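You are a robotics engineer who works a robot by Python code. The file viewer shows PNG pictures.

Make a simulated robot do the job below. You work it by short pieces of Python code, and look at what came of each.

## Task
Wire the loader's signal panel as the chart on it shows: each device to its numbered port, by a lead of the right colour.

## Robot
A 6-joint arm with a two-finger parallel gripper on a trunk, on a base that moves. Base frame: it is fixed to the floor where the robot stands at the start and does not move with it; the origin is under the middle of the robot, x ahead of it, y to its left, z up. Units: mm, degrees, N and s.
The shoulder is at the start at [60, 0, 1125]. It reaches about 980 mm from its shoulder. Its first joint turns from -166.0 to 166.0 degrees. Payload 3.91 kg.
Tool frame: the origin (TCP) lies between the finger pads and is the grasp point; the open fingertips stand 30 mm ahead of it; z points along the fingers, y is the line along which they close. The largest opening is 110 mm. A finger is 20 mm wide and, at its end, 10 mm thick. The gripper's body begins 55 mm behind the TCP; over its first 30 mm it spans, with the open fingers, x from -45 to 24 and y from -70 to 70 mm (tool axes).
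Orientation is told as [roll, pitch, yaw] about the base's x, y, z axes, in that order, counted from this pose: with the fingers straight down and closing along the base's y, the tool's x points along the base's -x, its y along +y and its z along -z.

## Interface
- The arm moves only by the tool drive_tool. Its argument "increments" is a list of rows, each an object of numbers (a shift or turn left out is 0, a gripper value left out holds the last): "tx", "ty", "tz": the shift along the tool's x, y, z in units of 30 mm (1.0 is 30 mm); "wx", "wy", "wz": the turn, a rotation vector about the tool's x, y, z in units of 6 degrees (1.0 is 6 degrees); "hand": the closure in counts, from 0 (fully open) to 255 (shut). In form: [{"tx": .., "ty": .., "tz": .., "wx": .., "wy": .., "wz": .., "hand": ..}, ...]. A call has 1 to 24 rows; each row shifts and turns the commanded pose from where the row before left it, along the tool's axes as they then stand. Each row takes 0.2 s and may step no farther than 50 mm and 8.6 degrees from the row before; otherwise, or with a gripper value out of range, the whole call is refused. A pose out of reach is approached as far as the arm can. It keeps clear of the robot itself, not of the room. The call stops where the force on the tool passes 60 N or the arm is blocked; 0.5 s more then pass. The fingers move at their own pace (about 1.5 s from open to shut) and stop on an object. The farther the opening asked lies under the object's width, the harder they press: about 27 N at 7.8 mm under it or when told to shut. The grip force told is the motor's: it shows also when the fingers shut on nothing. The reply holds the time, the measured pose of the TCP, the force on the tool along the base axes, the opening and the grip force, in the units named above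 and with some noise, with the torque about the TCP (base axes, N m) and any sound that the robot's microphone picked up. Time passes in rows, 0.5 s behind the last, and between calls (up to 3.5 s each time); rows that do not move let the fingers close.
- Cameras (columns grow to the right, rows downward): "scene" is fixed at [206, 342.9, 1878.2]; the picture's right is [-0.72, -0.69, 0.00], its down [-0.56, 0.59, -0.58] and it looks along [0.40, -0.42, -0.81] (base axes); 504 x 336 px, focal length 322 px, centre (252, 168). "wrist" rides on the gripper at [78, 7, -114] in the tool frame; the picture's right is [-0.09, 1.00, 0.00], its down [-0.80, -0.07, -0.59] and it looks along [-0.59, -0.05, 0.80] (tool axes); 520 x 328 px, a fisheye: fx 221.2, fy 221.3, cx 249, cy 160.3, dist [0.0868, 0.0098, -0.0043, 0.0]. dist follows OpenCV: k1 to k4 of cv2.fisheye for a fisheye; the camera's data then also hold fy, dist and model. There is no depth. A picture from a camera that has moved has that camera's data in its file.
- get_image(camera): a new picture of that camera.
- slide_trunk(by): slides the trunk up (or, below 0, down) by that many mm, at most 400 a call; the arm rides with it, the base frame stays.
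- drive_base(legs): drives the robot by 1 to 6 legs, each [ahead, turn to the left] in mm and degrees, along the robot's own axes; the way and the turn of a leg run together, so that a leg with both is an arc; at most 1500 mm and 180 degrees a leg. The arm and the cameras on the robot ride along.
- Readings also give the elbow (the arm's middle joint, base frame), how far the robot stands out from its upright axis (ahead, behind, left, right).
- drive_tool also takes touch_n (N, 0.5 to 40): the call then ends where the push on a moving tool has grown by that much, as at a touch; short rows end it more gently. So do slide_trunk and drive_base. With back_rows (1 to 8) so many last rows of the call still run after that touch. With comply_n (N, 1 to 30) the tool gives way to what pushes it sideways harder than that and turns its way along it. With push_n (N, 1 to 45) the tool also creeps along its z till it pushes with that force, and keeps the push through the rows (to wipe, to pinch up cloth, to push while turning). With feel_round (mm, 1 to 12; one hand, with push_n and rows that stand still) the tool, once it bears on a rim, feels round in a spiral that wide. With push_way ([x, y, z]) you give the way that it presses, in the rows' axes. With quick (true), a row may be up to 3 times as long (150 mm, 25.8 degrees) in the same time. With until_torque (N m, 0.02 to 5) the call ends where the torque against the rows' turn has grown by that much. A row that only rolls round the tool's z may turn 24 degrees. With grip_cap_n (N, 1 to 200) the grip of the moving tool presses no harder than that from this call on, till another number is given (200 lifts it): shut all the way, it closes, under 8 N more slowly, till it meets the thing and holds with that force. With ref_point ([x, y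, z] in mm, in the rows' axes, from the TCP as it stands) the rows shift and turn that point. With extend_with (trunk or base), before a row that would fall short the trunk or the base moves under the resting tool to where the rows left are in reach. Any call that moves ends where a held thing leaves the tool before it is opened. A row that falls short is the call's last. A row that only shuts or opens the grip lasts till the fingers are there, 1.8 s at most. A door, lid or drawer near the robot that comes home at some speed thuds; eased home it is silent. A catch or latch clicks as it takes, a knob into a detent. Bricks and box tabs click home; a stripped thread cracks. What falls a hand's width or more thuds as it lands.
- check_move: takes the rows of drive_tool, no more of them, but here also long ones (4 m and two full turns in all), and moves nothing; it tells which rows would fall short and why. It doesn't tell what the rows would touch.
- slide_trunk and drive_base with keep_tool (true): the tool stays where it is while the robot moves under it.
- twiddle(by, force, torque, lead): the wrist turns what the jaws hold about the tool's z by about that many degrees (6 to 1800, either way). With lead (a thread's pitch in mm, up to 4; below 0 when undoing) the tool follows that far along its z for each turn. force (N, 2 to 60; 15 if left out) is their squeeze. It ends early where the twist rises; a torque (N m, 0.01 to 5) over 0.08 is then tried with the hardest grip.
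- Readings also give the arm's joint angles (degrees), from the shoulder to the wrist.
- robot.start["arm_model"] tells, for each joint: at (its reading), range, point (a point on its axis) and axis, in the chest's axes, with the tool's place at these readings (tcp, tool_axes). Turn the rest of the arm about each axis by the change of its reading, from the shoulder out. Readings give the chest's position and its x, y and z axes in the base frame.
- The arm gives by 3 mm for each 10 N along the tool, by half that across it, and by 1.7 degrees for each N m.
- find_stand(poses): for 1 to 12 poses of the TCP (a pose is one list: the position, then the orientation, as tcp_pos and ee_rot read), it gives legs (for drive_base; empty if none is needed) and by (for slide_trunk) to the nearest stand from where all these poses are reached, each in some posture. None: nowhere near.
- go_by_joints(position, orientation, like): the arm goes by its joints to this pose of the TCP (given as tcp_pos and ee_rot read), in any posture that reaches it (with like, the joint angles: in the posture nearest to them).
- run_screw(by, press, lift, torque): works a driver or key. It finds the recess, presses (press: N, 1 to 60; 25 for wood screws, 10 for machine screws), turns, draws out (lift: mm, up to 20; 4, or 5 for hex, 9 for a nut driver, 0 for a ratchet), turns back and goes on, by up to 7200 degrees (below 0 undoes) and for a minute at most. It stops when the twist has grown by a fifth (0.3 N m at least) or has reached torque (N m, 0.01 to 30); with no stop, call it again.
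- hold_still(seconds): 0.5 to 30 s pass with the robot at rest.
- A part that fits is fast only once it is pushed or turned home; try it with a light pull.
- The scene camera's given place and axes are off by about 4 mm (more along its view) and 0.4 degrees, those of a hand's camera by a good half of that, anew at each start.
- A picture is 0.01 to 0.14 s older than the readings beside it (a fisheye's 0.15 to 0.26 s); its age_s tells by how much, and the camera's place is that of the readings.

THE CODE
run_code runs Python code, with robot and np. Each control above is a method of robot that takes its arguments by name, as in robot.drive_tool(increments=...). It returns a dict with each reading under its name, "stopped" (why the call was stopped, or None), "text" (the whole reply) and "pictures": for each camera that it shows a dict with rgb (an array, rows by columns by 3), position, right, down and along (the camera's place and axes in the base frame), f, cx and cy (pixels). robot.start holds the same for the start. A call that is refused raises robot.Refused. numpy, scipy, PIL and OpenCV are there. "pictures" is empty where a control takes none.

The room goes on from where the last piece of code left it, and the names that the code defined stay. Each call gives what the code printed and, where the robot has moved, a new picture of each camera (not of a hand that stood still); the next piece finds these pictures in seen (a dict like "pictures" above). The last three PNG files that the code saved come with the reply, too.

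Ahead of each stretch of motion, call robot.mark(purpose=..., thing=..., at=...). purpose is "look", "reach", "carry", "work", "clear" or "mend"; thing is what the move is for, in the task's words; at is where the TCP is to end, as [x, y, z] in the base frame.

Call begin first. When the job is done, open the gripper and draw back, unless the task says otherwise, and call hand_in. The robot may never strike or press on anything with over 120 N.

Request:
begin()

```text
The code runs in /workdir/runs/start0.
t: 0.0
tcp_pos: [305.6, -301.0, 1308.3]
ee_rot: [0.0, -0.1, 0.0]
ft_force: [0.5, -0.4, -0.3]
wrist_torque: [0.02, 0.01, 0.0]
width: 110.1
gripper_force: 0.1
joint angles: [50.7, -3.0, 0.0, 100.8, 0.0, 82.1, -50.7]
elbow: [70.2, -11.6, 1525.6]
trunk travel left (down, up): [-550.0, 60.0]
robot x, y, heading: [-0.5, 2.6, -0.4]
stands out: [361.0, 260.0, 263.0, 371.0]
chest position: [0.1, 0.5, 1124.8]
chest axes: [[1.0, 0.0001, 0.0], [-0.0001, 1.0, 0.0], [0.0, 0.0, 1.0]]
at 0 s; pictures: scene, wrist
```

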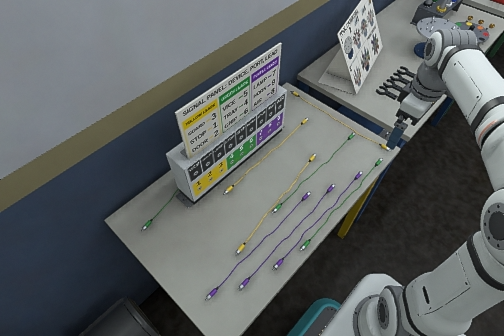

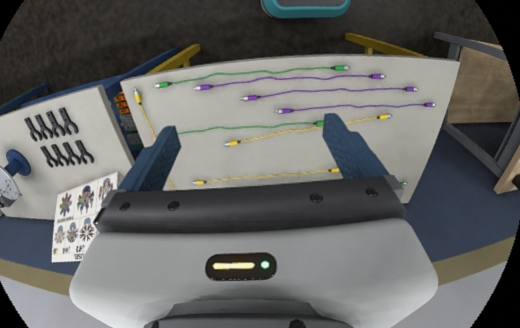

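```python
import numpy as np, cv2
from PIL import Image
print(robot.start.keys())
for k,v in robot.start.items():
    if k!='pictures': print(k, v)
for c,p in robot.start['pictures'].items():
    print(c,{k:v for k,v in p.items() if k!='rgb'})
s=robot.start['pictures']['scene']['rgb']
Image.fromarray(s).resize((1512,1008),Image.LANCZOS).save('a.png')
Image.fromarray(s[30:220,150:320]).resize((170*7,190*7),Image.LANCZOS).save('b.png')
w=robot.start['pictures']['wrist']['rgb']
Image.fromarray(w).resize((1560,984),Image.LANCZOS).save('c.png')
```

```text
dict_keys(['stopped', 'text', 't', 'tcp_pos', 'ee_rot', 'ft_force', 'wrist_torque', 'width', 'gripper_force', 'joint angles', 'elbow', 'trunk travel left (down, up)', 'robot x, y, heading', 'stands out', 'chest position', 'chest axes', 'pictures', 'arm_model'])
stopped None
text t: 0.0
tcp_pos: [305.6, -301.0, 1308.3]
ee_rot: [0.0, -0.1, 0.0]
ft_force: [0.5, -0.4, -0.3]
wrist_torque: [0.02, 0.01, 0.0]
width: 110.1
gripper_force: 0.1
joint angles: [50.7, -3.0, 0.0, 100.8, 0.0, 82.1, -50.7]
elbow: [70.2, -11.6, 1525.6]
trunk travel left (down, up): [-550.0, 60.0]
robot x, y, heading: [-0.5, 2.6, -0.4]
stands out: [361.0, 260.0, 263.0, 371.0]
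chest position: [0.1, 0.5, 1124.8]
chest axes: [[1.0, 0.0001, 0.0], [-0.0001, 1.0, 0.0], [0.0, 0.0, 1.0]]
t 0.0
tcp_pos [305.6, -301.0, 1308.3]
ee_rot [0.0, -0.1, 0.0]
ft_force [0.5, -0.4, -0.3]
wrist_torque [0.02, 0.01, 0.0]
width 110.1
gripper_force 0.1
joint angles [50.7, -3.0, 0.0, 100.8, 0.0, 82.1, -50.7]
elbow [70.2, -11.6, 1525.6]
trunk travel left (down, up) [-550.0, 60.0]
robot x, y, heading [-0.5, 2.6, -0.4]
stands out [361.0, 260.0, 263.0, 371.0]
chest position [0.1, 0.5, 1124.8]
chest axes [[1.0, 0.0001, 0.0], [-0.0001, 1.0, 0.0], [0.0, 0.0, 1.0]]
arm_model {'at': [50.7, -2.96, 0.0, 100.83, 0.0, 82.13, -50.69], 'range': [[-164.0, 164.0], [-84.0, 118.0], [0.0, 0.0], [2.0, 147.0], [-164.0, 164.0], [-115.0, 115.0], [-172.0, 172.0]], 'point': [[60.0, 0.0, -159.8], [60.0, 0.0, 0.2], [56.0, 4.8, 120.0], [70.8, -13.2, 401.6], [148.4, -108.0, 422.8], [306.2, -300.8, 388.4], [306.2, -300.8, 318.4]], 'axis': [[0.0, 0.0, -1.0], [0.7738, 0.6334, 0.0], [0.0, 0.0, 0.0], [0.7738, 0.6334, 0.0], [0.6275, -0.7665, -0.1369], [0.7738, 0.6335, -0.0001], [0.0, -0.0001, -1.0]], 'slides': [False, False, False, False, False, False, False], 'tcp': [306.2, -300.8, 183.4], 'tool_axes': [[-1.0, 0.0, 0.0], [0.0, 1.0, -0.0001], [0.0, -0.0001, -1.0]]}
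scene {'position': array([ 206. ,  342.9, 1878.2]), 'right': array([-0.7209, -0.693 ,  0.    ]), 'down': array([-0.5639,  0.5866, -0.5812]), 'along': array([ 0.4028, -0.419 , -0.8137]), 'f': 322.1, 'cx': 252.0, 'cy': 168.0, 'age_s': 0.036}
wrist {'position': array([ 227.7, -292.8, 1422.8]), 'right': array([0.0882, 0.9961, 0.0014]), 'down': array([ 0.8009, -0.0718,  0.5945]), 'along': array([ 0.5923, -0.0513, -0.8041]), 'f': 221.2, 'cx': 249.0, 'cy': 160.3, 'fy': 221.3, 'dist': array([ 0.0868,  0.0098, -0.0043,  0.    ]), 'model': 'fisheye', 'age_s': 0.231}
at 0 s; pictures: a.png, b.png, c.png
```

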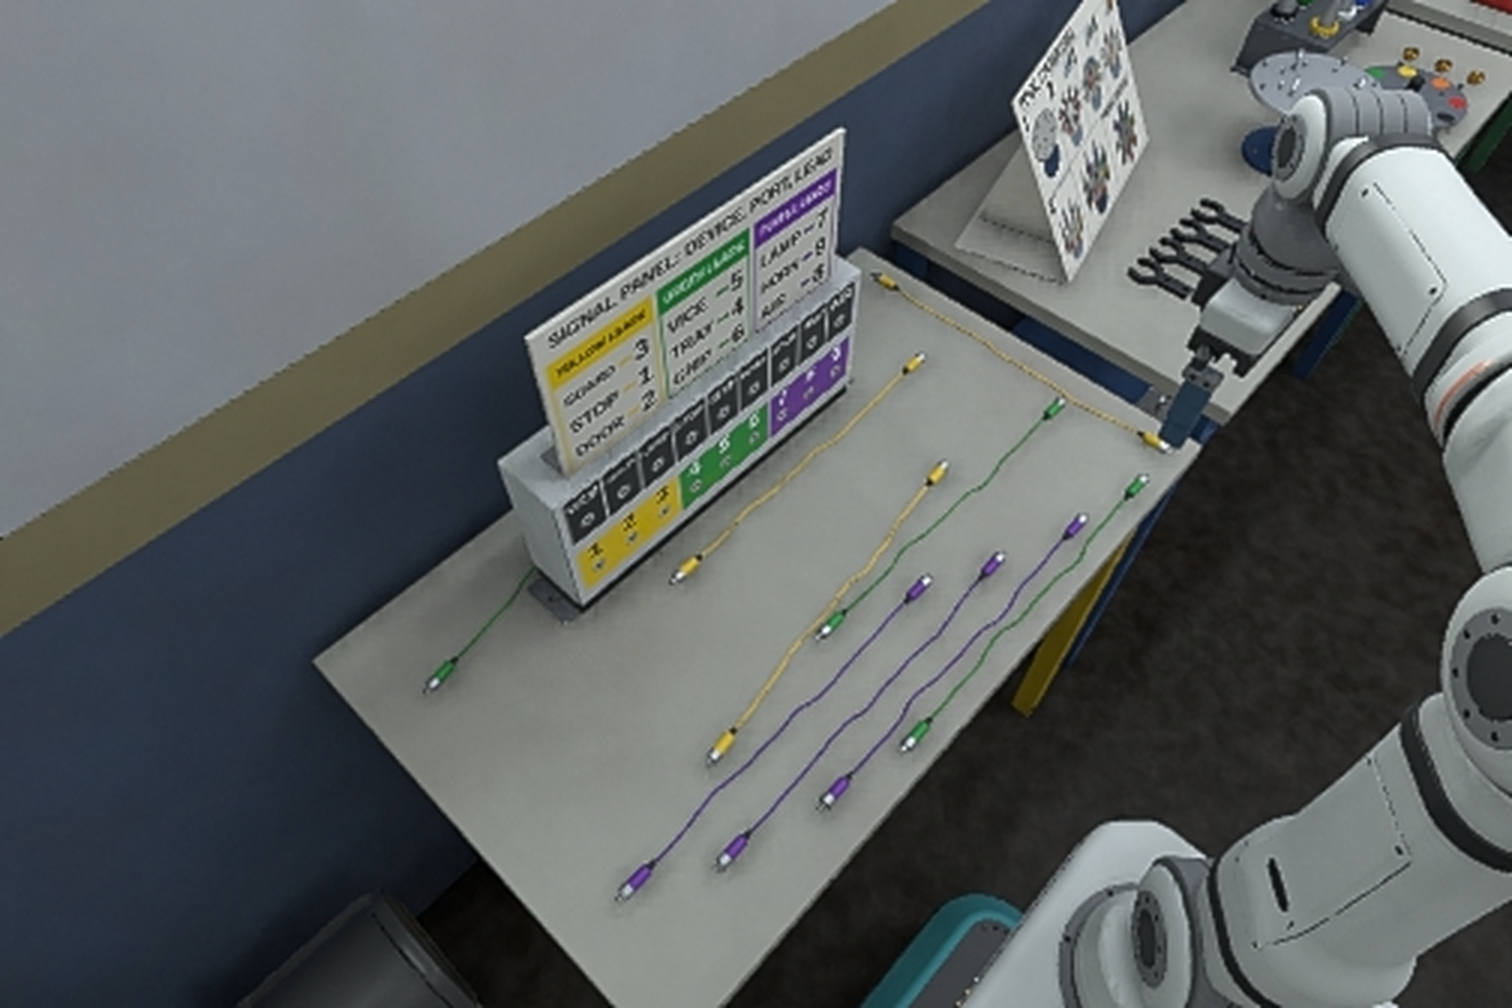

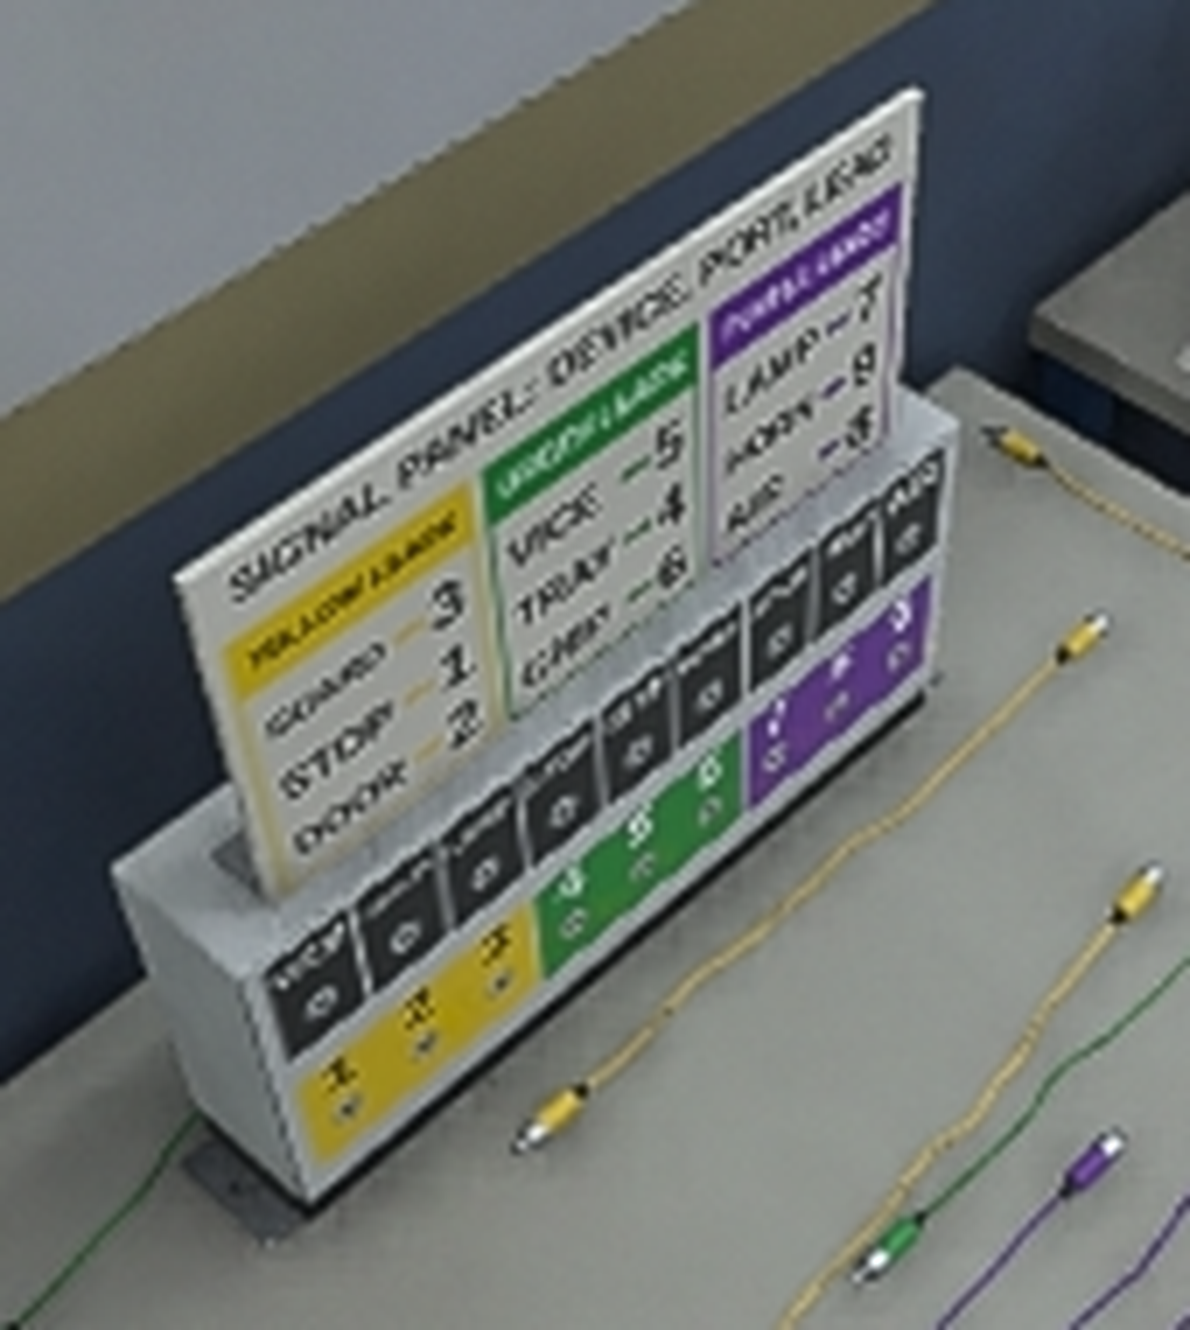

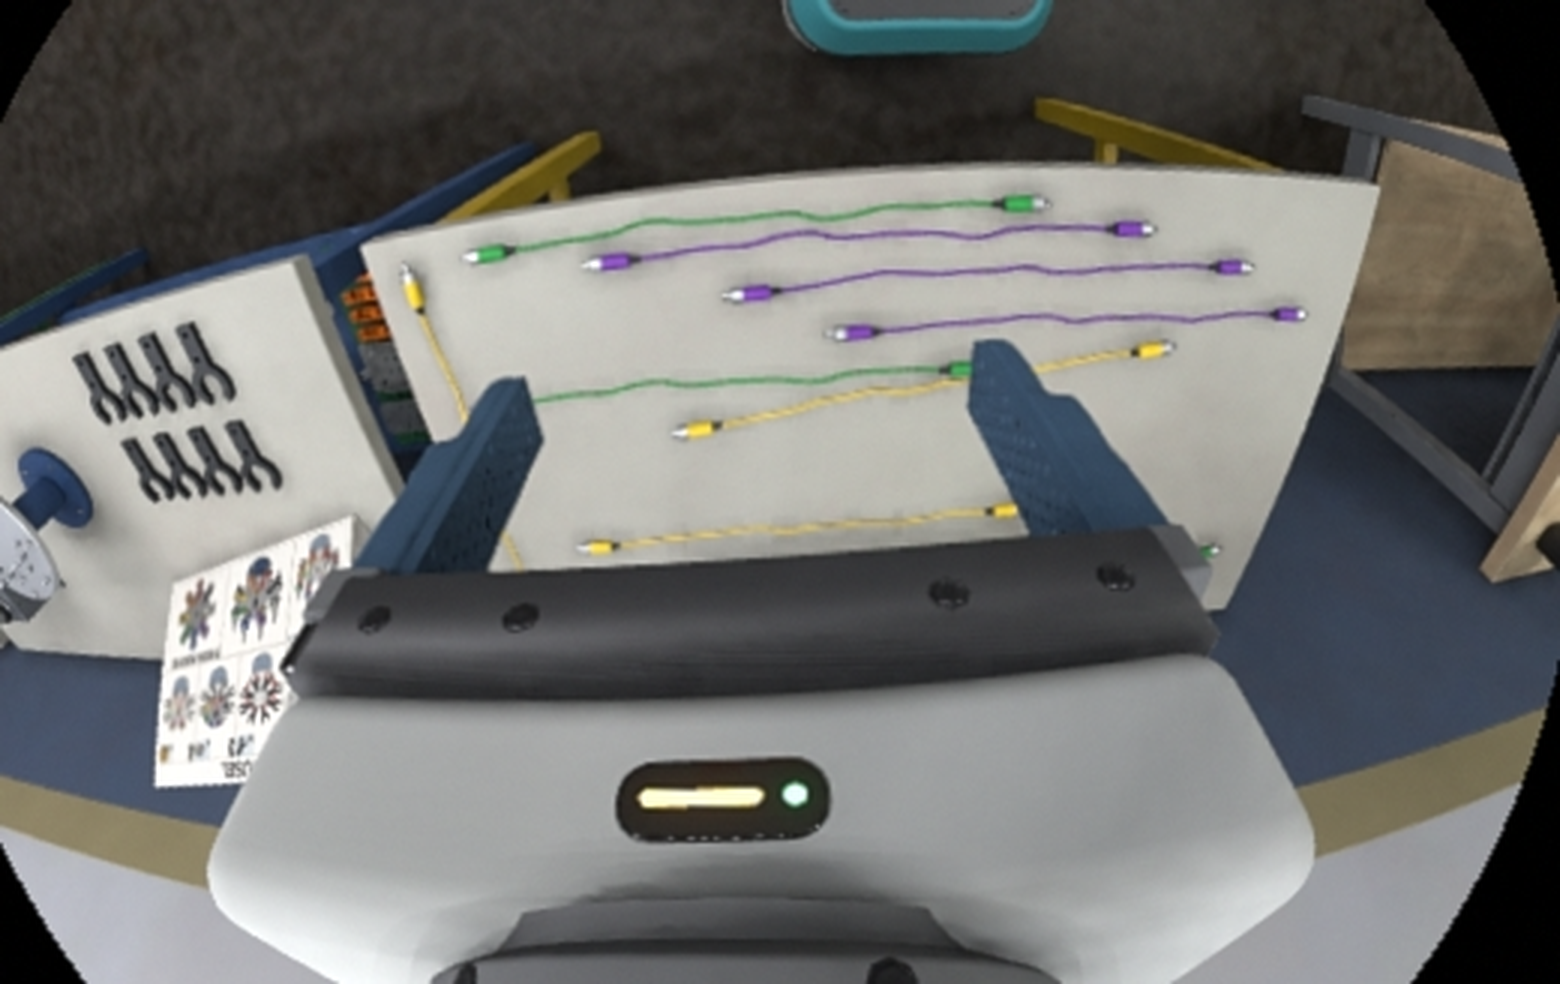

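```python
from scipy.spatial.transform import Rotation as Rot
from scipy.optimize import least_squares
np.set_printoptions(precision=2,suppress=True,linewidth=160)
def avg(cam,n=8):
    ps=[robot.get_image(camera=cam)['pictures'][cam] for _ in range(n)]
    p=dict(ps[-1]); p['rgb']=np.mean([q['rgb'].astype(float) for q in ps],0)
    for k in ['position','right','down','along']: p[k]=np.mean([q[k] for q in ps],0)
    return p
def ray(p,u,v):
    x=(u-p['cx'])/p['f']; y=(v-p['cy'])/p.get('fy',p['f'])
    if p.get('model')=='fisheye':
        td=np.hypot(x,y); k=p['dist']; t=td
        for _ in range(20):
            f=t*(1+k[0]*t**2+k[1]*t**4+k[2]*t**6+k[3]*t**8)-td
            t-=f/(1+3*k[0]*t**2+5*k[1]*t**4+7*k[2]*t**6+9*k[3]*t**8)
        s=np.sin(t)/max(td,1e-9); d=np.array([x*s,y*s,np.cos(t)])
    else: d=np.array([x,y,1.]); d/=np.linalg.norm(d)
    d=d[0]*p['right']+d[1]*p['down']+d[2]*p['along']
    return np.array(p['position'],float), d/np.linalg.norm(d)
def proj(p,X):
    X=np.asarray(X,float); D=X-p['position']
    x=D@p['right'];y=D@p['down'];z=D@p['along']
    if p.get('model')=='fisheye':
        r=np.hypot(x,y); t=np.arctan2(r,z);k=p['dist']
        td=t*(1+k[0]*t**2+k[1]*t**4+k[2]*t**6+k[3]*t**8); s=td/np.maximum(r,1e-9)
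        return np.stack([p['cx']+p['f']*x*s,p['cy']+p['fy']*y*s],-1)
    return np.stack([p['cx']+p['f']*x/z,p['cy']+p['f']*y/z],-1)
def onz(p,u,v,z):
    o,d=ray(p,u,v); return o+d*(z-o[2])/d[2]
def tri(obs):
    A=np.zeros((3,3));b=np.zeros(3);rs=[]
    for p,u,v in obs:
        o,d=ray(p,u,v);M=np.eye(3)-np.outer(d,d);A+=M;b+=M@o;rs.append((o,M))
    X=np.linalg.solve(A,b); return X,[round(float(np.linalg.norm(M@(X-o))),1) for o,M in rs]
def crop(p,box,sc,name,grid=None,gain=1):
    im=p['rgb'] if isinstance(p,dict) else p
    x0,y0,x1,y1=box
    c=np.clip(im[y0:y1,x0:x1].astype(float)*gain,0,255).astype(np.uint8)
    c=np.array(Image.fromarray(c).resize(((x1-x0)*sc,(y1-y0)*sc),Image.LANCZOS))
    if grid:
        for x in range((x0//grid+1)*grid,x1,grid):
            X=int((x-x0+.5)*sc); cv2.line(c,(X,0),(X,8),(255,0,0),1); cv2.putText(c,str(x),(X-10,20),0,.4,(255,0,0),1)
        for y in range((y0//grid+1)*grid,y1,grid):
            Y=int((y-y0+.5)*sc); cv2.line(c,(0,Y),(8,Y),(255,0,0),1); cv2.putText(c,str(y),(10,Y+4),0,.4,(255,0,0),1)
    if name: Image.fromarray(c).save(name)
    return c
S0=avg('scene',12); W0=avg('wrist',6)
def t3(a): return (a[0]/3-.33,a[1]/3-.33)
pairs={'g1R':((1137,487),(490,255)),'g1L':((916,735),(1022,204)),'p1R':((1076,525),(612,263)),'p1L':((836,791),(1132,229)),
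'p2R':((992,564),(755,294)),'p2L':((735,849),(1231,267)),'p3R':((919,587),(854,333)),'p3L':((636,880),(1289,315)),
'y1R':((937,473),(697,430)),'y1L':((723,745),(1154,350)),'y2R':((914,365),(599,547)),'y2L':((688,569),(1003,511)),'y3N':((1153,441),(414,292)),
'corner':((1198,447),(362,243))}
for k,(a,b) in pairs.items(): print(k,tri([(S0,*t3(a)),(W0,*t3(b))]))
crop(S0,(160,30,300,215),7,'a.png',10)
```

```text
g1R (array([ 365.49, -522.84,  888.4 ]), [0.5, 0.5])
g1L (array([363.91, -72.39, 873.01]), [0.4, 0.4])
p1R (array([ 388.6 , -420.35,  885.86]), [1.4, 1.4])
p1L (array([385.72,  35.28, 873.93]), [0.5, 0.5])
p2R (array([ 430.79, -304.24,  880.86]), [1.9, 1.9])
p2L (array([420.21, 151.85, 874.6 ]), [0.6, 0.6])
p3R (array([ 475.62, -219.25,  877.25]), [1.9, 1.9])
p3L (array([470.04, 242.07, 874.91]), [0.7, 0.7])
y1R (array([ 566.79, -372.56,  874.56]), [2.1, 2.1])
y1L (array([506.21,  82.98, 876.87]), [0.9, 0.9])
y2R (array([ 710.34, -504.5 ,  873.44]), [1.8, 1.8])
y2L (array([699.81, -48.61, 869.93]), [0.5, 0.5])
y3N (array([ 389.51, -606.37,  884.89]), [2.0, 2.0])
corner (array([ 341.12, -649.95,  872.8 ]), [3.9, 3.9])
at 0 s; pictures: a.png
```

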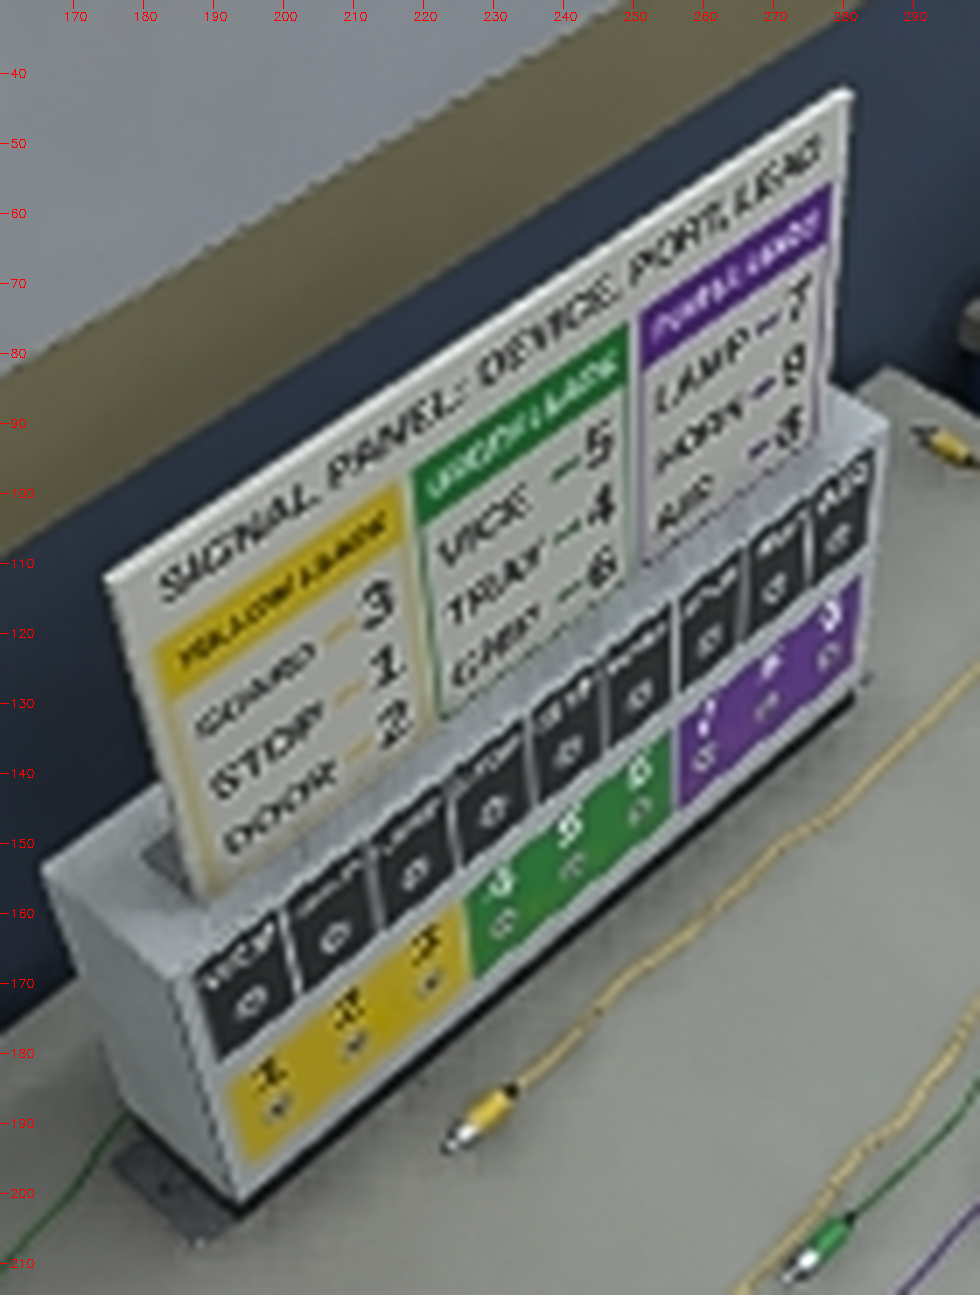

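```python
def c7(x,y): return (160+x/7-.5,30+y/7-.5)
ZT=867
A=onz(S0,*c7(238,1220),ZT);B=onz(S0,*c7(855,706),ZT);C=onz(S0,*c7(130,1120),ZT)
print(A,B,C, np.degrees(np.arctan2(*(A-B)[[0,1]])))
def onplane(p,u,v,P0,n):
    o,d=ray(p,u,v); return o+d*((P0-o)@n)/(d@n)
e=(A-B)/np.linalg.norm(A-B); n=np.array([e[1],-e[0],0]); print(e,n)
top=[(251,1003),(335,938),(416,874),(493,811),(567,751),(640,694),(709,640),(775,588),(840,538)]
bot=[(278,1107),(355,1044),(430,983),(503,922),(573,865),(640,810),(704,757),(767,706),(828,657)]
for l in top+bot+[(177,975),(887,422),(200,935),(875,447)]: print(onplane(S0,*c7(*l),A,n))
print('back top', onz(S0,*c7(42,870),onplane(S0,*c7(177,975),A,n)[2]))
print('chart', [onplane(S0,*c7(*l),A+n*40,n) for l in [(105,578),(850,92),(205,900)]])
for nme,a in dict(g3L=(441,675),g2R=(1053,409),g2L=(830,627),y3F=(884,283)).items(): print(nme,onz(S0,*t3(a),ZT+8))
for a in [(314,661),(859,248),(1198,447),(617,1005),(534,572),(457,658),(422,693)]: print(onz(S0,*t3(a),ZT))
# top-down mosaic
xs=np.arange(1050,300,-0.7); ys=np.arange(420,-720,-0.7)
X,Y=np.meshgrid(xs,ys,indexing='ij'); P=np.stack([X,Y,np.full_like(X,ZT+4)],-1)
uv=proj(S0,P).astype(np.float32)
im=cv2.remap(S0['rgb'].astype(np.uint8),uv[...,0],uv[...,1],cv2.INTER_CUBIC)
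for x in range(400,1050,100):
    r=int((1050-x)/.7); cv2.line(im,(0,r),(20,r),(255,0,0)); cv2.putText(im,str(x),(22,r),0,.5,(255,0,0))
for y in range(-700,420,100):
    c=int((420-y)/.7); cv2.line(im,(c,0),(c,20),(255,0,0)); cv2.putText(im,str(y),(c,34),0,.5,(255,0,0))
Image.fromarray(im).save('a.png')
ys=np.arange(100,-560,-.45); zs=np.arange(1300,850,-.45)
Z,Y=np.meshgrid(zs,ys,indexing='ij'); P=np.stack([A[0]+(Y-A[1])*e[0]/e[1],Y,Z],-1)
uv=proj(S0,P).astype(np.float32)
Image.fromarray(cv2.remap(S0['rgb'].astype(np.uint8),uv[...,0],uv[...,1],cv2.INTER_CUBIC)).save('b.png')
```

```text
[748.38  80.43 867.  ] [ 751.56 -404.65  867.  ] [835.4   81.01 867.  ] -0.37526955064260703
[-0.01  1.    0.  ] [1.   0.01 0.  ]
[ 748.63   42.62 1022.05]
[ 748.97   -9.24 1021.55]
[ 749.31  -61.51 1021.97]
[ 749.65 -113.33 1023.95]
[ 749.99 -164.97 1025.52]
[ 750.33 -217.82 1025.5 ]
[ 750.67 -269.73 1025.57]
[ 751.01 -321.25 1025.91]
[ 751.36 -373.96 1025.3 ]
[748.63  42.16 931.19]
[748.97  -9.14 931.48]
[749.31 -61.   931.48]
[ 749.65 -113.54  932.81]
[ 749.99 -165.69  932.9 ]
[ 750.33 -217.45  933.35]
[ 750.67 -268.65  934.2 ]
[ 751.01 -320.85  934.04]
[ 751.35 -373.22  933.54]
[ 748.42   74.61 1077.03]
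[ 751.56 -405.14 1085.96]
[ 748.52   58.75 1090.79]
[ 751.51 -396.92 1074.26]
back top [ 837.63   79.81 1077.03]
chart [array([ 788.67,   36.85, 1262.16]), array([ 791.54, -402.3 , 1261.16]), array([ 788.71,   30.54, 1052.6 ])]
g3L [796.7  245.23 875.  ]
g2R [ 521.81 -572.18  875.  ]
g2L [ 519.41 -106.4   875.  ]
y3F [ 851.4  -608.19  875.  ]
[921.61 335.55 867.  ]
[ 937.28 -651.48  867.  ]
[ 345.74 -657.47  867.  ]
[401.49 329.23 867.  ]
[833.62  84.3  867.  ]
[805.88 219.01 867.  ]
[798.46 272.39 867.  ]
at 0 s; pictures: a.png, b.png
```

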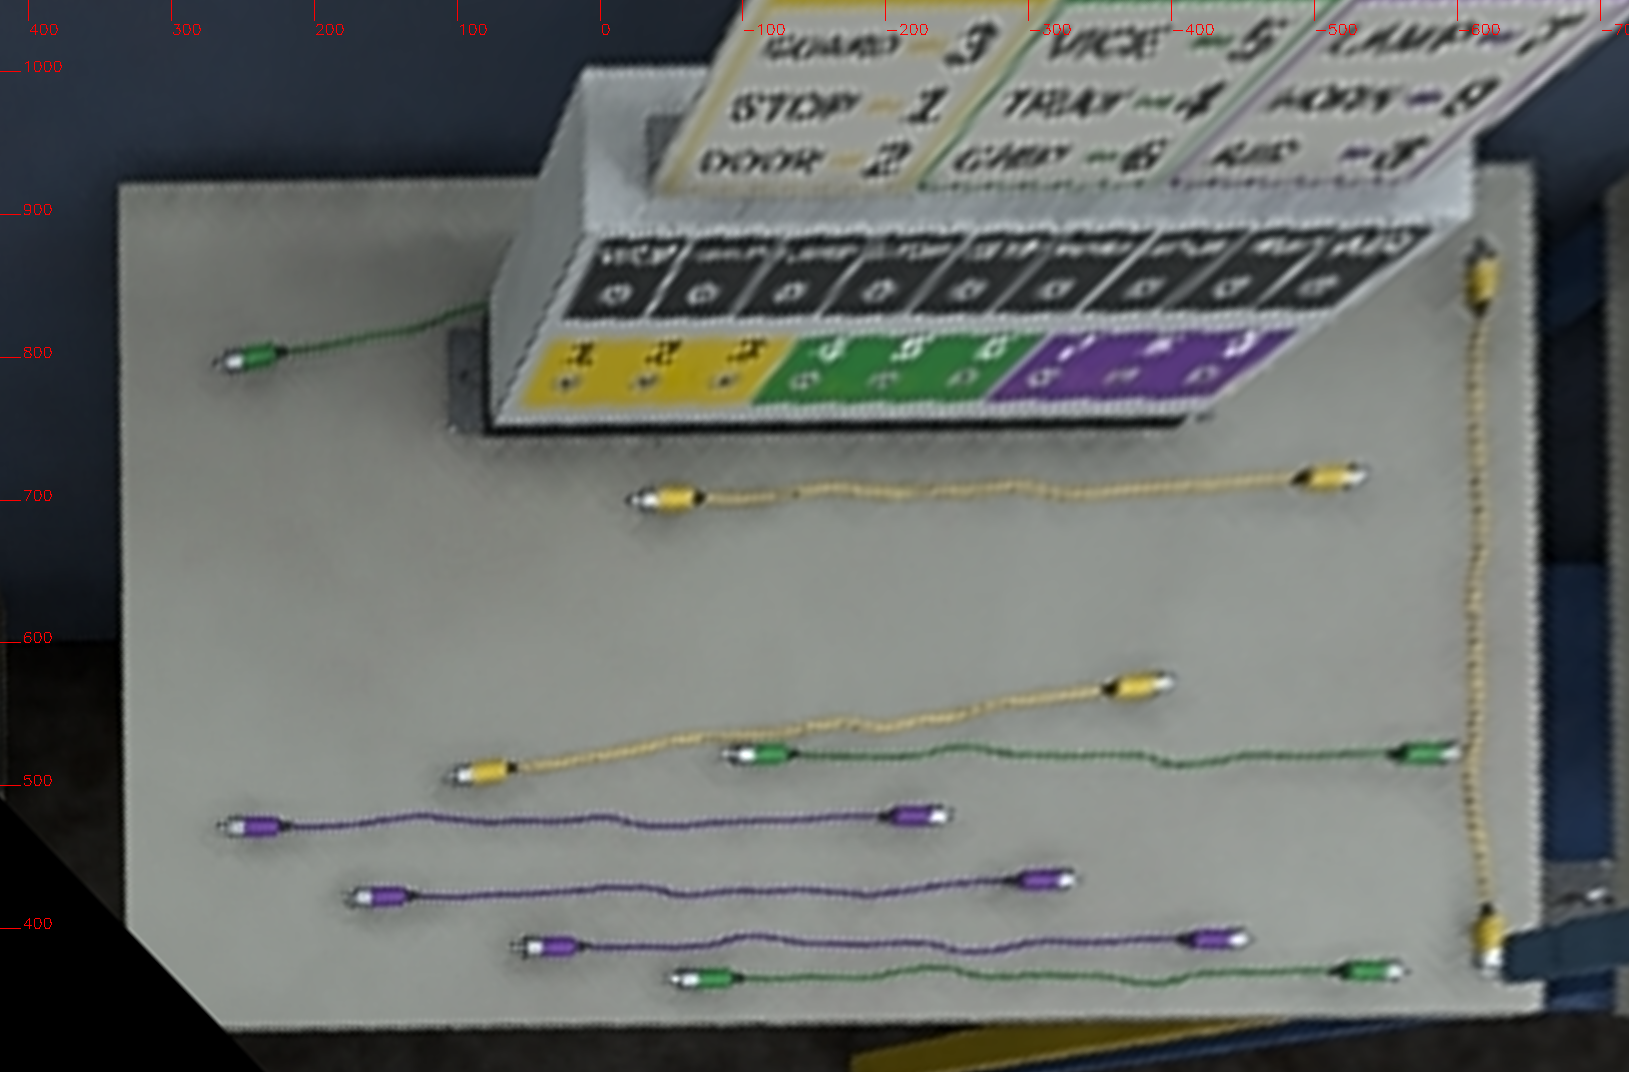

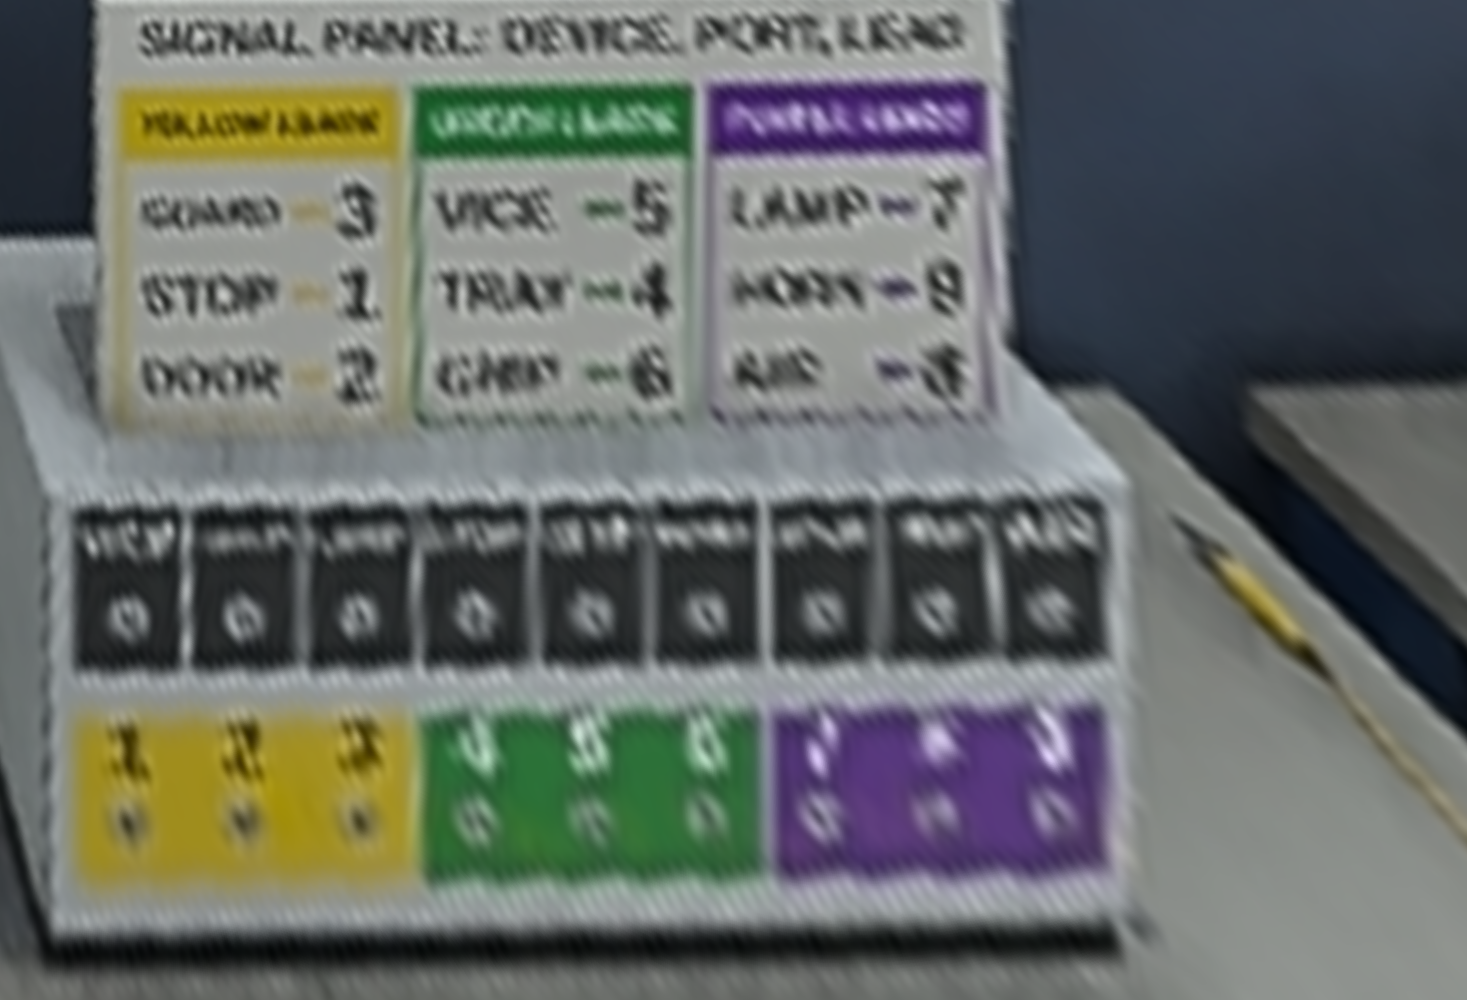

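```python
R0=np.diag([-1.,1,-1])
def e2R(e): return Rot.from_euler('xyz',e,degrees=True).as_matrix()@R0
def R2e(R): return Rot.from_matrix(R@R0.T).as_euler('xyz',degrees=True)
def handR(yaw,tilt,roll=0): return e2R([roll,-tilt,yaw])
print(handR(0,30))
AM=robot.start['arm_model']
def fk(q,chest=np.array([0,0,1124.8])):
    T=np.eye(4);pts=[]
    for i in range(7):
        ax=np.array(AM['axis'][i]);pt=np.array(AM['point'][i])
        pts.append((T@np.r_[pt,1])[:3]+chest)
        if np.linalg.norm(ax)<.5: continue
        Rm=Rot.from_rotvec(ax/np.linalg.norm(ax)*np.radians(q[i]-AM['at'][i])).as_matrix()
        M=np.eye(4);M[:3,:3]=Rm;M[:3,3]=pt-Rm@pt;T=T@M
    return (T@np.r_[AM['tcp'],1])[:3]+chest, T[:3,:3]@np.array(AM['tool_axes']).T, pts
def ik(p,R,q0):
    idx=[0,1,3,4,5,6]
    def f(x):
        q=np.zeros(7);q[idx]=x;pp,RR,_=fk(q)
        return np.r_[pp-p,200*Rot.from_matrix(RR@R.T).as_rotvec()]
    r=least_squares(f,np.array(q0,float)[idx]);q=np.zeros(7);q[idx]=r.x
    return q,np.linalg.norm(r.fun)
q0=robot.start['joint angles']
for nm,p,yaw in [('y1R',(568,-375),-82),('y2R',(712,-510),-90),('y3N',(390,-615),-180),('y3N',(390,-615),180),('g3',(797,245),100),('g1L',(364,-72),90),('g1R',(364,-535),-90),('p3L',(470,242),90),('p1L',(386,35),90),('port1',(715,42),0),('port9',(715,-373),0)]:
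    q=q0
    for s in np.linspace(0,1,8):
        q,er=ik(np.array([305,-301,1308])*(1-s)+s*np.array([*p,895]),handR(yaw*s,30*s),q)
    print(nm,q,round(er,1))
c=crop(S0,(360,20,470,170),8,None,10)
P=np.array(robot.start['tcp_pos']);R=e2R(robot.start['ee_rot'])
for X in [(78,7,-114),(0,55,30),(0,-55,30),(24,70,-55),(-45,70,-55),(24,70,-85),(-45,70,-85)]:
    u,v=proj(S0,P+R@np.array(X)); cv2.circle(c,(int((u-360+.5)*8),int((v-20+.5)*8)),4,(255,0,0),-1)
Image.fromarray(c).save('a.png')
crop(W0,(150,55,450,160),5,'b.png',20)
```

```text
[[-0.87  0.    0.5 ]
 [ 0.    1.    0.  ]
 [-0.5   0.   -0.87]]
y1R [ 28.99  49.05   0.    97.08 -59.76  27.54 105.67] 0.0
y2R [ 32.01  83.65   0.    21.33 -28.9   61.32  69.03] 0.0
y3N [ 54.88  76.05   0.    37.35 -24.22  85.42 131.15] 0.0
y3N [  54.88   76.05    0.     37.35  -24.22   85.42 -228.85] 0.0
g3 [-10.8   83.33   0.    22.01  30.97  76.36 -97.12] 0.0
g1L [  29.85   34.6     0.    136.86   49.17   34.97 -167.  ] 0.0
g1R [ 54.9   45.94   0.   104.59 -76.32  17.22 107.04] 0.0
p3L [ -18.79   39.02    0.    122.69   75.92   29.21 -142.5 ] 0.0
p1L [  11.7    33.88    0.    139.75   68.1    31.85 -168.1 ] 0.0
port1 [ -4.34  48.12   0.    99.3  -39.38   3.43  43.11] 0.0
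port9 [ 34.03  60.18   0.    71.66  37.18  27.58 -64.21] 0.0
at 0 s; pictures: a.png, b.png
```

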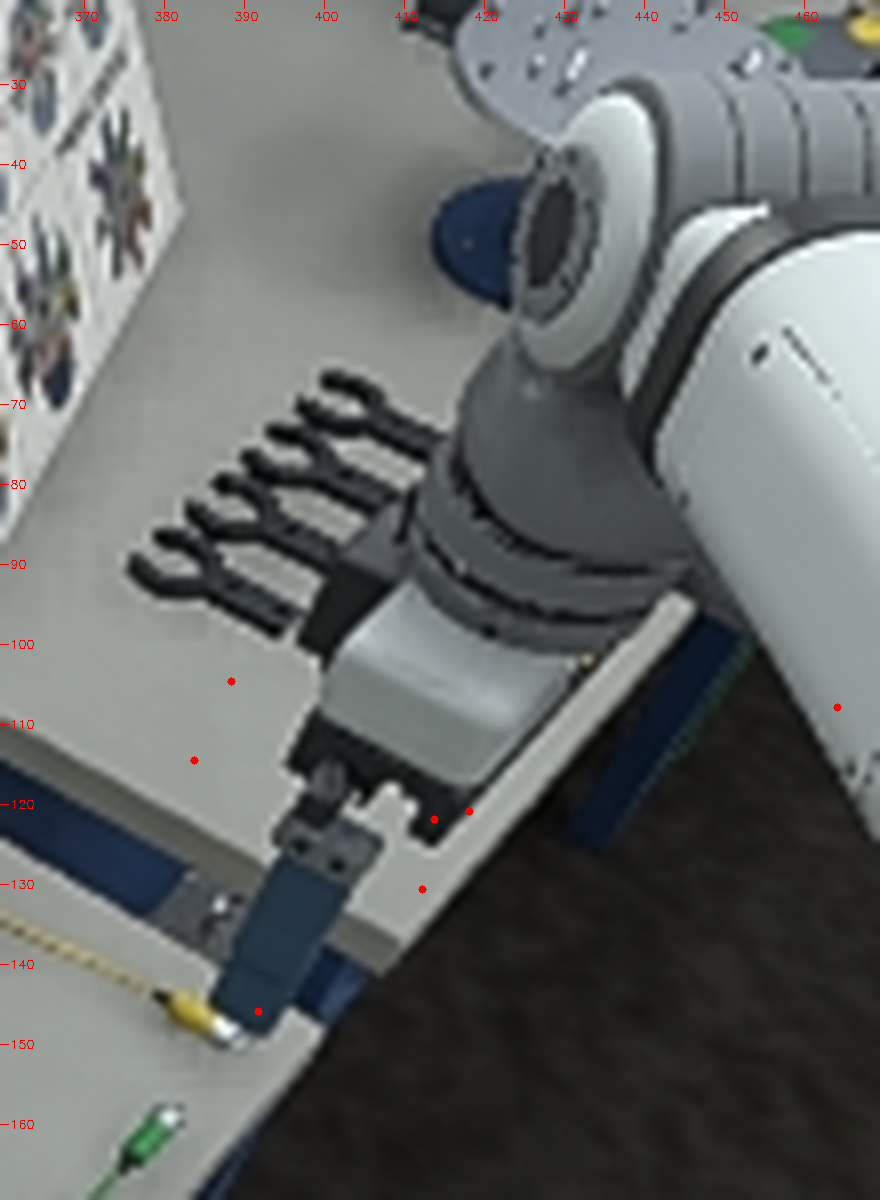

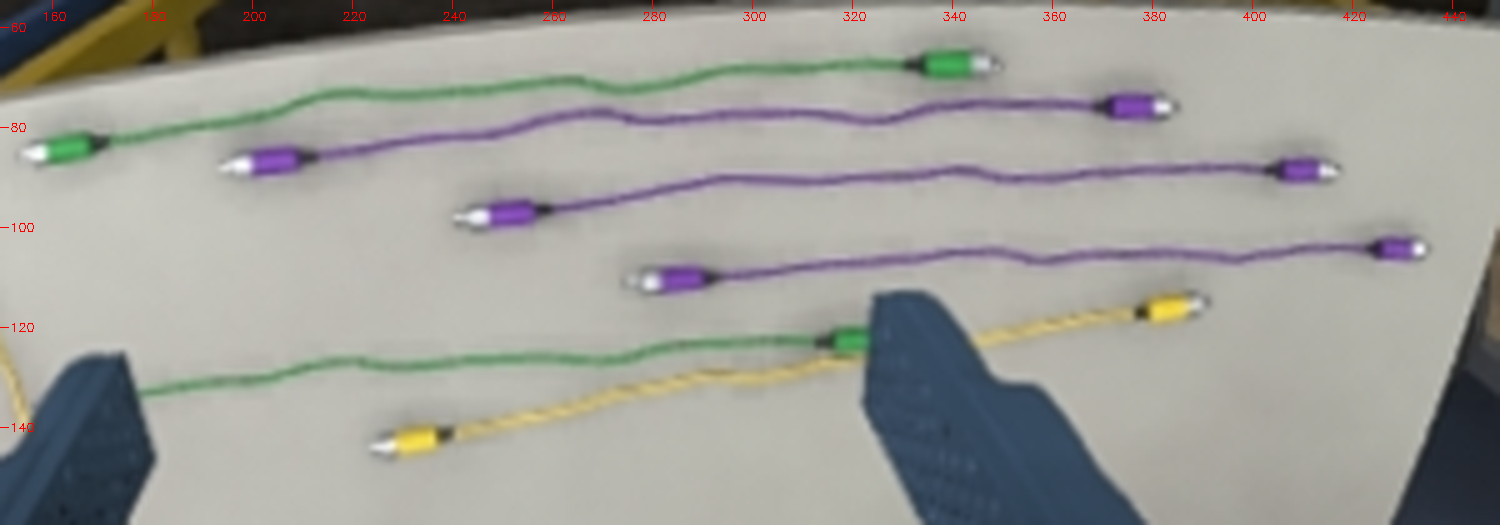

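```python
CAMT=dict(position=R.T@(W0['position']-P),right=R.T@W0['right'],down=R.T@W0['down'],along=R.T@W0['along'],f=W0['f'],fy=W0['fy'],cx=W0['cx'],cy=W0['cy'],dist=W0['dist'],model='fisheye')
print(CAMT)
for nm,a in dict(railL0=(338,575),railL1=(290,668),railR0=(1165,530),railR1=(1217,636),bodyL=(210,870),bodyR=(1313,845)).items():
    print(nm,onplane(CAMT,*t3(a),np.array([24.,0,0]),np.array([1.,0,0])))
for nm,a,y in [('L tip a',(525,378),-55),('L tip b',(542,438),-55),('R tip a',(975,345),55),('R tip b',(968,405),55)]:
    print(nm,onplane(CAMT,*t3(a),np.array([0,y,0.]),np.array([0,1.,0])))
for uv in [(397,99),(400,90),(408,82),(401,102)]:
    print('box',R.T@(onplane(S0,*uv,P+R@np.array([0,25,0]),R[:,1])-P))
for dz in [0,-100,-150,-200,-250]:
  for tilt in [25,30]:
    ch=np.array([0,0,1124.8+dz]);out=[]
    for nm,p,yaw in [('y2R',(712,-505,895),-90),('g3',(797,240,895),100),('y3N',(395,-615,895),-180),('p1',(712,42,953),0),('p1pre',(670,42,953),0),('p2pre',(670,-10,953),0),('p9',(712,-373,953),0),('d1',(670,42,1044),0),('d9',(712,-373,1044),0),('g1L',(364,-72,895),90)]:
        q=q0
        for s in np.linspace(0,1,5):
            q,er=ik(np.array([305,-301,1308])*(1-s)+s*(np.array(p)-[0,0,dz]),handR(yaw*s,tilt*s),q)
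        out.append(f"{nm}:q4={q[3]:.0f},q6={q[5]:.0f}"+(f" ERR{er:.0f}" if er>1 else ''))
    print(dz,tilt,' | '.join(out))
```

```text
{'position': array([  77.7 ,    8.2 , -114.64]), 'right': array([-0.09,  1.  , -0.  ]), 'down': array([-0.8 , -0.07, -0.59]), 'along': array([-0.59, -0.05,  0.81]), 'f': 221.2, 'fy': 221.3, 'cx': 249.0, 'cy': 160.3, 'dist': array([ 0.09,  0.01, -0.  ,  0.  ]), 'model': 'fisheye'}
railL0 [ 24.   -52.9  -56.15]
railL1 [ 24.   -51.72 -72.45]
railR0 [ 24.    55.95 -57.96]
railR1 [ 24.    53.72 -75.24]
bodyL [ 24.  -48.5 -98.1]
bodyR [ 24.    51.59 -99.2 ]
L tip a [  7.26 -55.    32.94]
L tip b [-10.7  -55.    32.41]
R tip a [11.61 55.   22.18]
R tip b [-4.83 55.   22.92]
box [-44.35  25.   -71.89]
box [-47.02  25.   -96.25]
box [ -39.31   25.   -122.58]
box [-33.6   25.   -69.83]
0 25 y2R:q4=11,q6=68 ERR2 | g3:q4=24,q6=75 | y3N:q4=41,q6=80 | p1:q4=97,q6=16 | p1pre:q4=106,q6=11 | p2pre:q4=106,q6=11 | p9:q4=69,q6=36 | d1:q4=104,q6=22 | d9:q4=67,q6=45 | g1L:q4=138,q6=30
0 30 y2R:q4=25,q6=60 | g3:q4=23,q6=76 | y3N:q4=35,q6=86 | p1:q4=100,q6=8 | p1pre:q4=109,q6=-4 | p2pre:q4=109,q6=3 | p9:q4=73,q6=31 | d1:q4=107,q6=15 | d9:q4=71,q6=39 | g1L:q4=137,q6=35
-100 25 y2R:q4=11,q6=75 ERR2 | g3:q4=23,q6=82 | y3N:q4=41,q6=88 | p1:q4=95,q6=27 | p1pre:q4=103,q6=23 | p2pre:q4=104,q6=23 | p9:q4=66,q6=45 | d1:q4=98,q6=35 | d9:q4=59,q6=56 | g1L:q4=138,q6=43
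-100 30 y2R:q4=25,q6=66 | g3:q4=24,q6=82 | y3N:q4=36,q6=93 | p1:q4=98,q6=20 | p1pre:q4=107,q6=16 | p2pre:q4=107,q6=16 | p9:q4=71,q6=40 | d1:q4=102,q6=28 | d9:q4=64,q6=50 | g1L:q4=137,q6=47
-150 25 y2R:q4=11,q6=77 ERR6 | g3:q4=11,q6=91 | y3N:q4=38,q6=93 | p1:q4=92,q6=33 | p1pre:q4=101,q6=30 | p2pre:q4=101,q6=29 | p9:q4=63,q6=51 | d1:q4=93,q6=42 | d9:q4=53,q6=63 | g1L:q4=136,q6=51
-150 30 y2R:q4=18,q6=73 | g3:q4=11,q6=91 | y3N:q4=32,q6=98 | p1:q4=96,q6=26 | p1pre:q4=104,q6=22 | p2pre:q4=105,q6=22 | p9:q4=68,q6=45 | d1:q4=97,q6=35 | d9:q4=59,q6=56 | g1L:q4=135,q6=54
-200 25 y2R:q4=11,q6=80 ERR12 | g3:q4=11,q6=93 ERR7 | y3N:q4=31,q6=100 | p1:q4=88,q6=40 | p1pre:q4=97,q6=36 | p2pre:q4=97,q6=36 | p9:q4=58,q6=57 | d1:q4=88,q6=49 | d9:q4=44,q6=71 | g1L:q4=133,q6=59
-200 30 y2R:q4=11,q6=78 ERR5 | g3:q4=11,q6=93 ERR6 | y3N:q4=24,q6=106 | p1:q4=92,q6=32 | p1pre:q4=101,q6=29 | p2pre:q4=101,q6=29 | p9:q4=63,q6=51 | d1:q4=92,q6=42 | d9:q4=51,q6=63 | g1L:q4=132,q6=62
-250 25 y2R:q4=11,q6=81 ERR19 | g3:q4=11,q6=95 ERR15 | y3N:q4=13,q6=112 | p1:q4=83,q6=46 | p1pre:q4=92,q6=43 | p2pre:q4=93,q6=43 | p9:q4=51,q6=64 | d1:q4=81,q6=57 | d9:q4=29,q6=82 | g1L:q4=129,q6=67
-250 30 y2R:q4=11,q6=80 ERR12 | g3:q4=11,q6=95 ERR13 | y3N:q4=11,q6=114 ERR5 | p1:q4=88,q6=39 | p1pre:q4=96,q6=36 | p2pre:q4=97,q6=36 | p9:q4=57,q6=57 | d1:q4=86,q6=50 | d9:q4=40,q6=72 | g1L:q4=129,q6=70
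at 0 s; pictures: none, as the robot has not moved
```

```python
from scipy.interpolate import CubicSpline, PchipInterpolator
from scipy.spatial.transform import Slerp
LOG=[]
def read(n=4):
    rs=[robot.get_image(camera='scene') for _ in range(n)]
    p=np.mean([r['tcp_pos'] for r in rs],0); Rm=Rot.from_matrix([e2R(r['ee_rot']) for r in rs]).mean().as_matrix()
    return p,Rm,rs[-1]
def cnt(w): return float(np.clip(round(255*(1-w/110.)),0,255))
def rows_from(poses,p0,R0_,hands=None):
    rows=[];p=p0;Rm=R0_
    for i,(pn,Rn) in enumerate(poses):
        t=Rm.T@(pn-p)/30; w=np.degrees(Rot.from_matrix(Rm.T@Rn).as_rotvec())/6
        r=dict(tx=t[0],ty=t[1],tz=t[2],wx=w[0],wy=w[1],wz=w[2]); r={k:float(v) for k,v in r.items()}
        if hands is not None and hands[i] is not None: r['hand']=hands[i]
        rows.append(r);p=pn;Rm=Rn
    return rows
def ypr(Rm,near=0):
    e=R2e(Rm); y=e[2]+360*np.round((near-e[2])/360); return np.array([y,-e[1],e[0]])
def plan(p0,Rs,wps,v=40,w=7.8,near=0,ease=2):
    # wps: list of (pos,(yaw,tilt,roll)); smooth path through them
    K=[np.r_[p0,ypr(Rs,near)]]+[np.r_[p,(list(a)+[0])[:3]] for p,a in wps]; K=np.array(K,float)
    d=np.maximum(np.linalg.norm(np.diff(K[:,:3],axis=0),axis=1)/v,np.linalg.norm(np.diff(K[:,3:],axis=0),axis=1)/w); d=np.maximum(d,1e-3)
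    s=np.r_[0,np.cumsum(d)]; f=PchipInterpolator(s,K,axis=0)
    ss=np.linspace(0,s[-1],600); Q=f(ss); Rr=Rot.from_matrix([handR(*q[3:]) for q in Q])
    c=np.maximum(np.linalg.norm(np.diff(Q[:,:3],axis=0),axis=1)/v,np.degrees((Rr[:-1].inv()*Rr[1:]).magnitude())/w)
    c=np.r_[0,np.cumsum(c)]
    n=1
    while True:
        prof=np.array([min(1,(i+1)/(ease+1),(n-i)/(ease+1)) for i in range(n)])
        if prof.sum()>=c[-1]: break
        n+=1
    u=np.cumsum(prof)/prof.sum()*c[-1]; Q=f(np.interp(u,c,ss))
    return [(q[:3],handR(*q[3:])) for q in Q]
YAW=0.
def brief(r):
    print({k:r.get(k) for k in ['t','tcp_pos','ee_rot','ft_force','wrist_torque','width','gripper_force','joint angles','stopped']})
    ex=[l for l in r['text'].split('\n') if not any(l.startswith(k) for k in ['t:','tcp_pos','ee_rot','ft_force','wrist_torque','width','gripper_force','joint angles','elbow','trunk travel','robot x','stands out','chest'])]
    if ex: print('   ',ex)
def go(wps,hand=None,hand_at=0,v=40,w=7.8,ease=2,dry=False,**kw):
    global YAW
    p0,Rs,_=read(3)
    poses=plan(p0,Rs,wps,v,w,YAW,ease)
    hands=[hand if i>=hand_at else None for i in range(len(poses))]
    rows=rows_from(poses,p0,Rs,hands)
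    if dry:
        print(len(rows),'rows');
        k=int(np.ceil(len(poses)/24)); sub=poses[::-1][::k][::-1]
        print(robot.check_move(increments=rows_from(sub,p0,Rs))['text']); return poses
    nch=int(np.ceil(len(rows)/24)); sz=int(np.ceil(len(rows)/nch))
    for i in range(0,len(rows),sz):
        r=robot.drive_tool(increments=rows[i:i+sz],**kw); LOG.append(r['text'])
        if r['stopped']: break
    YAW=ypr(e2R(r['ee_rot']),wps[-1][1][0])[0]
    brief(r); return r
SHOTS=[]
def shot(tag,n=5):
    rs=[robot.get_image(camera='wrist') for _ in range(n)]
    ps=[r['pictures']['wrist'] for r in rs]
    p=dict(ps[-1]); p['rgb']=np.mean([q['rgb'].astype(np.float32) for q in ps],0)
    for k in ['position','right','down','along']: p[k]=np.mean([q[k] for q in ps],0)
    p['tcp']=np.mean([r['tcp_pos'] for r in rs],0); p['R']=Rot.from_matrix([e2R(r['ee_rot']) for r in rs]).mean().as_matrix()
    p['tag']=tag; p['width']=np.mean([r['width'] for r in rs]); SHOTS.append(p)
    print(tag,len(SHOTS)-1,p['tcp'],ypr(p['R'],YAW),'sd',np.std([r['tcp_pos'] for r in rs],0),np.std([q['position'] for q in ps],0))
    return p
Wst=shot('start',6)
Rg=handR(-84,30); G=np.array([568,-375,875.])
pre=G-Rg[:,2]*(22+90)
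robot.mark(purpose='reach',thing='yellow lead, first plug',at=[float(x) for x in G-Rg[:,2]*22])
r=robot.slide_trunk(by=-110); brief(r)
r=go([(pre,(-84,30))],hand=cnt(40))
print(pre)
w1=shot('y1R pre')
crop(w1,(0,0,520,328),3,'a.png',20)
```

```text
Traceback (most recent call last):
  File "code6", line 66, in <module>
    Wst=shot('start',6)
  File "code6", line 62, in shot
    p['tcp']=np.mean([r['tcp_pos'] for r in rs],0); p['R']=Rot.from_matrix([e2R(r['ee_rot']) for r in rs]).mean().as_matrix()
                      ~^^^^^^^^^^^
KeyError: 'tcp_pos'
at 0 s; pictures: none, as the robot has not moved
```

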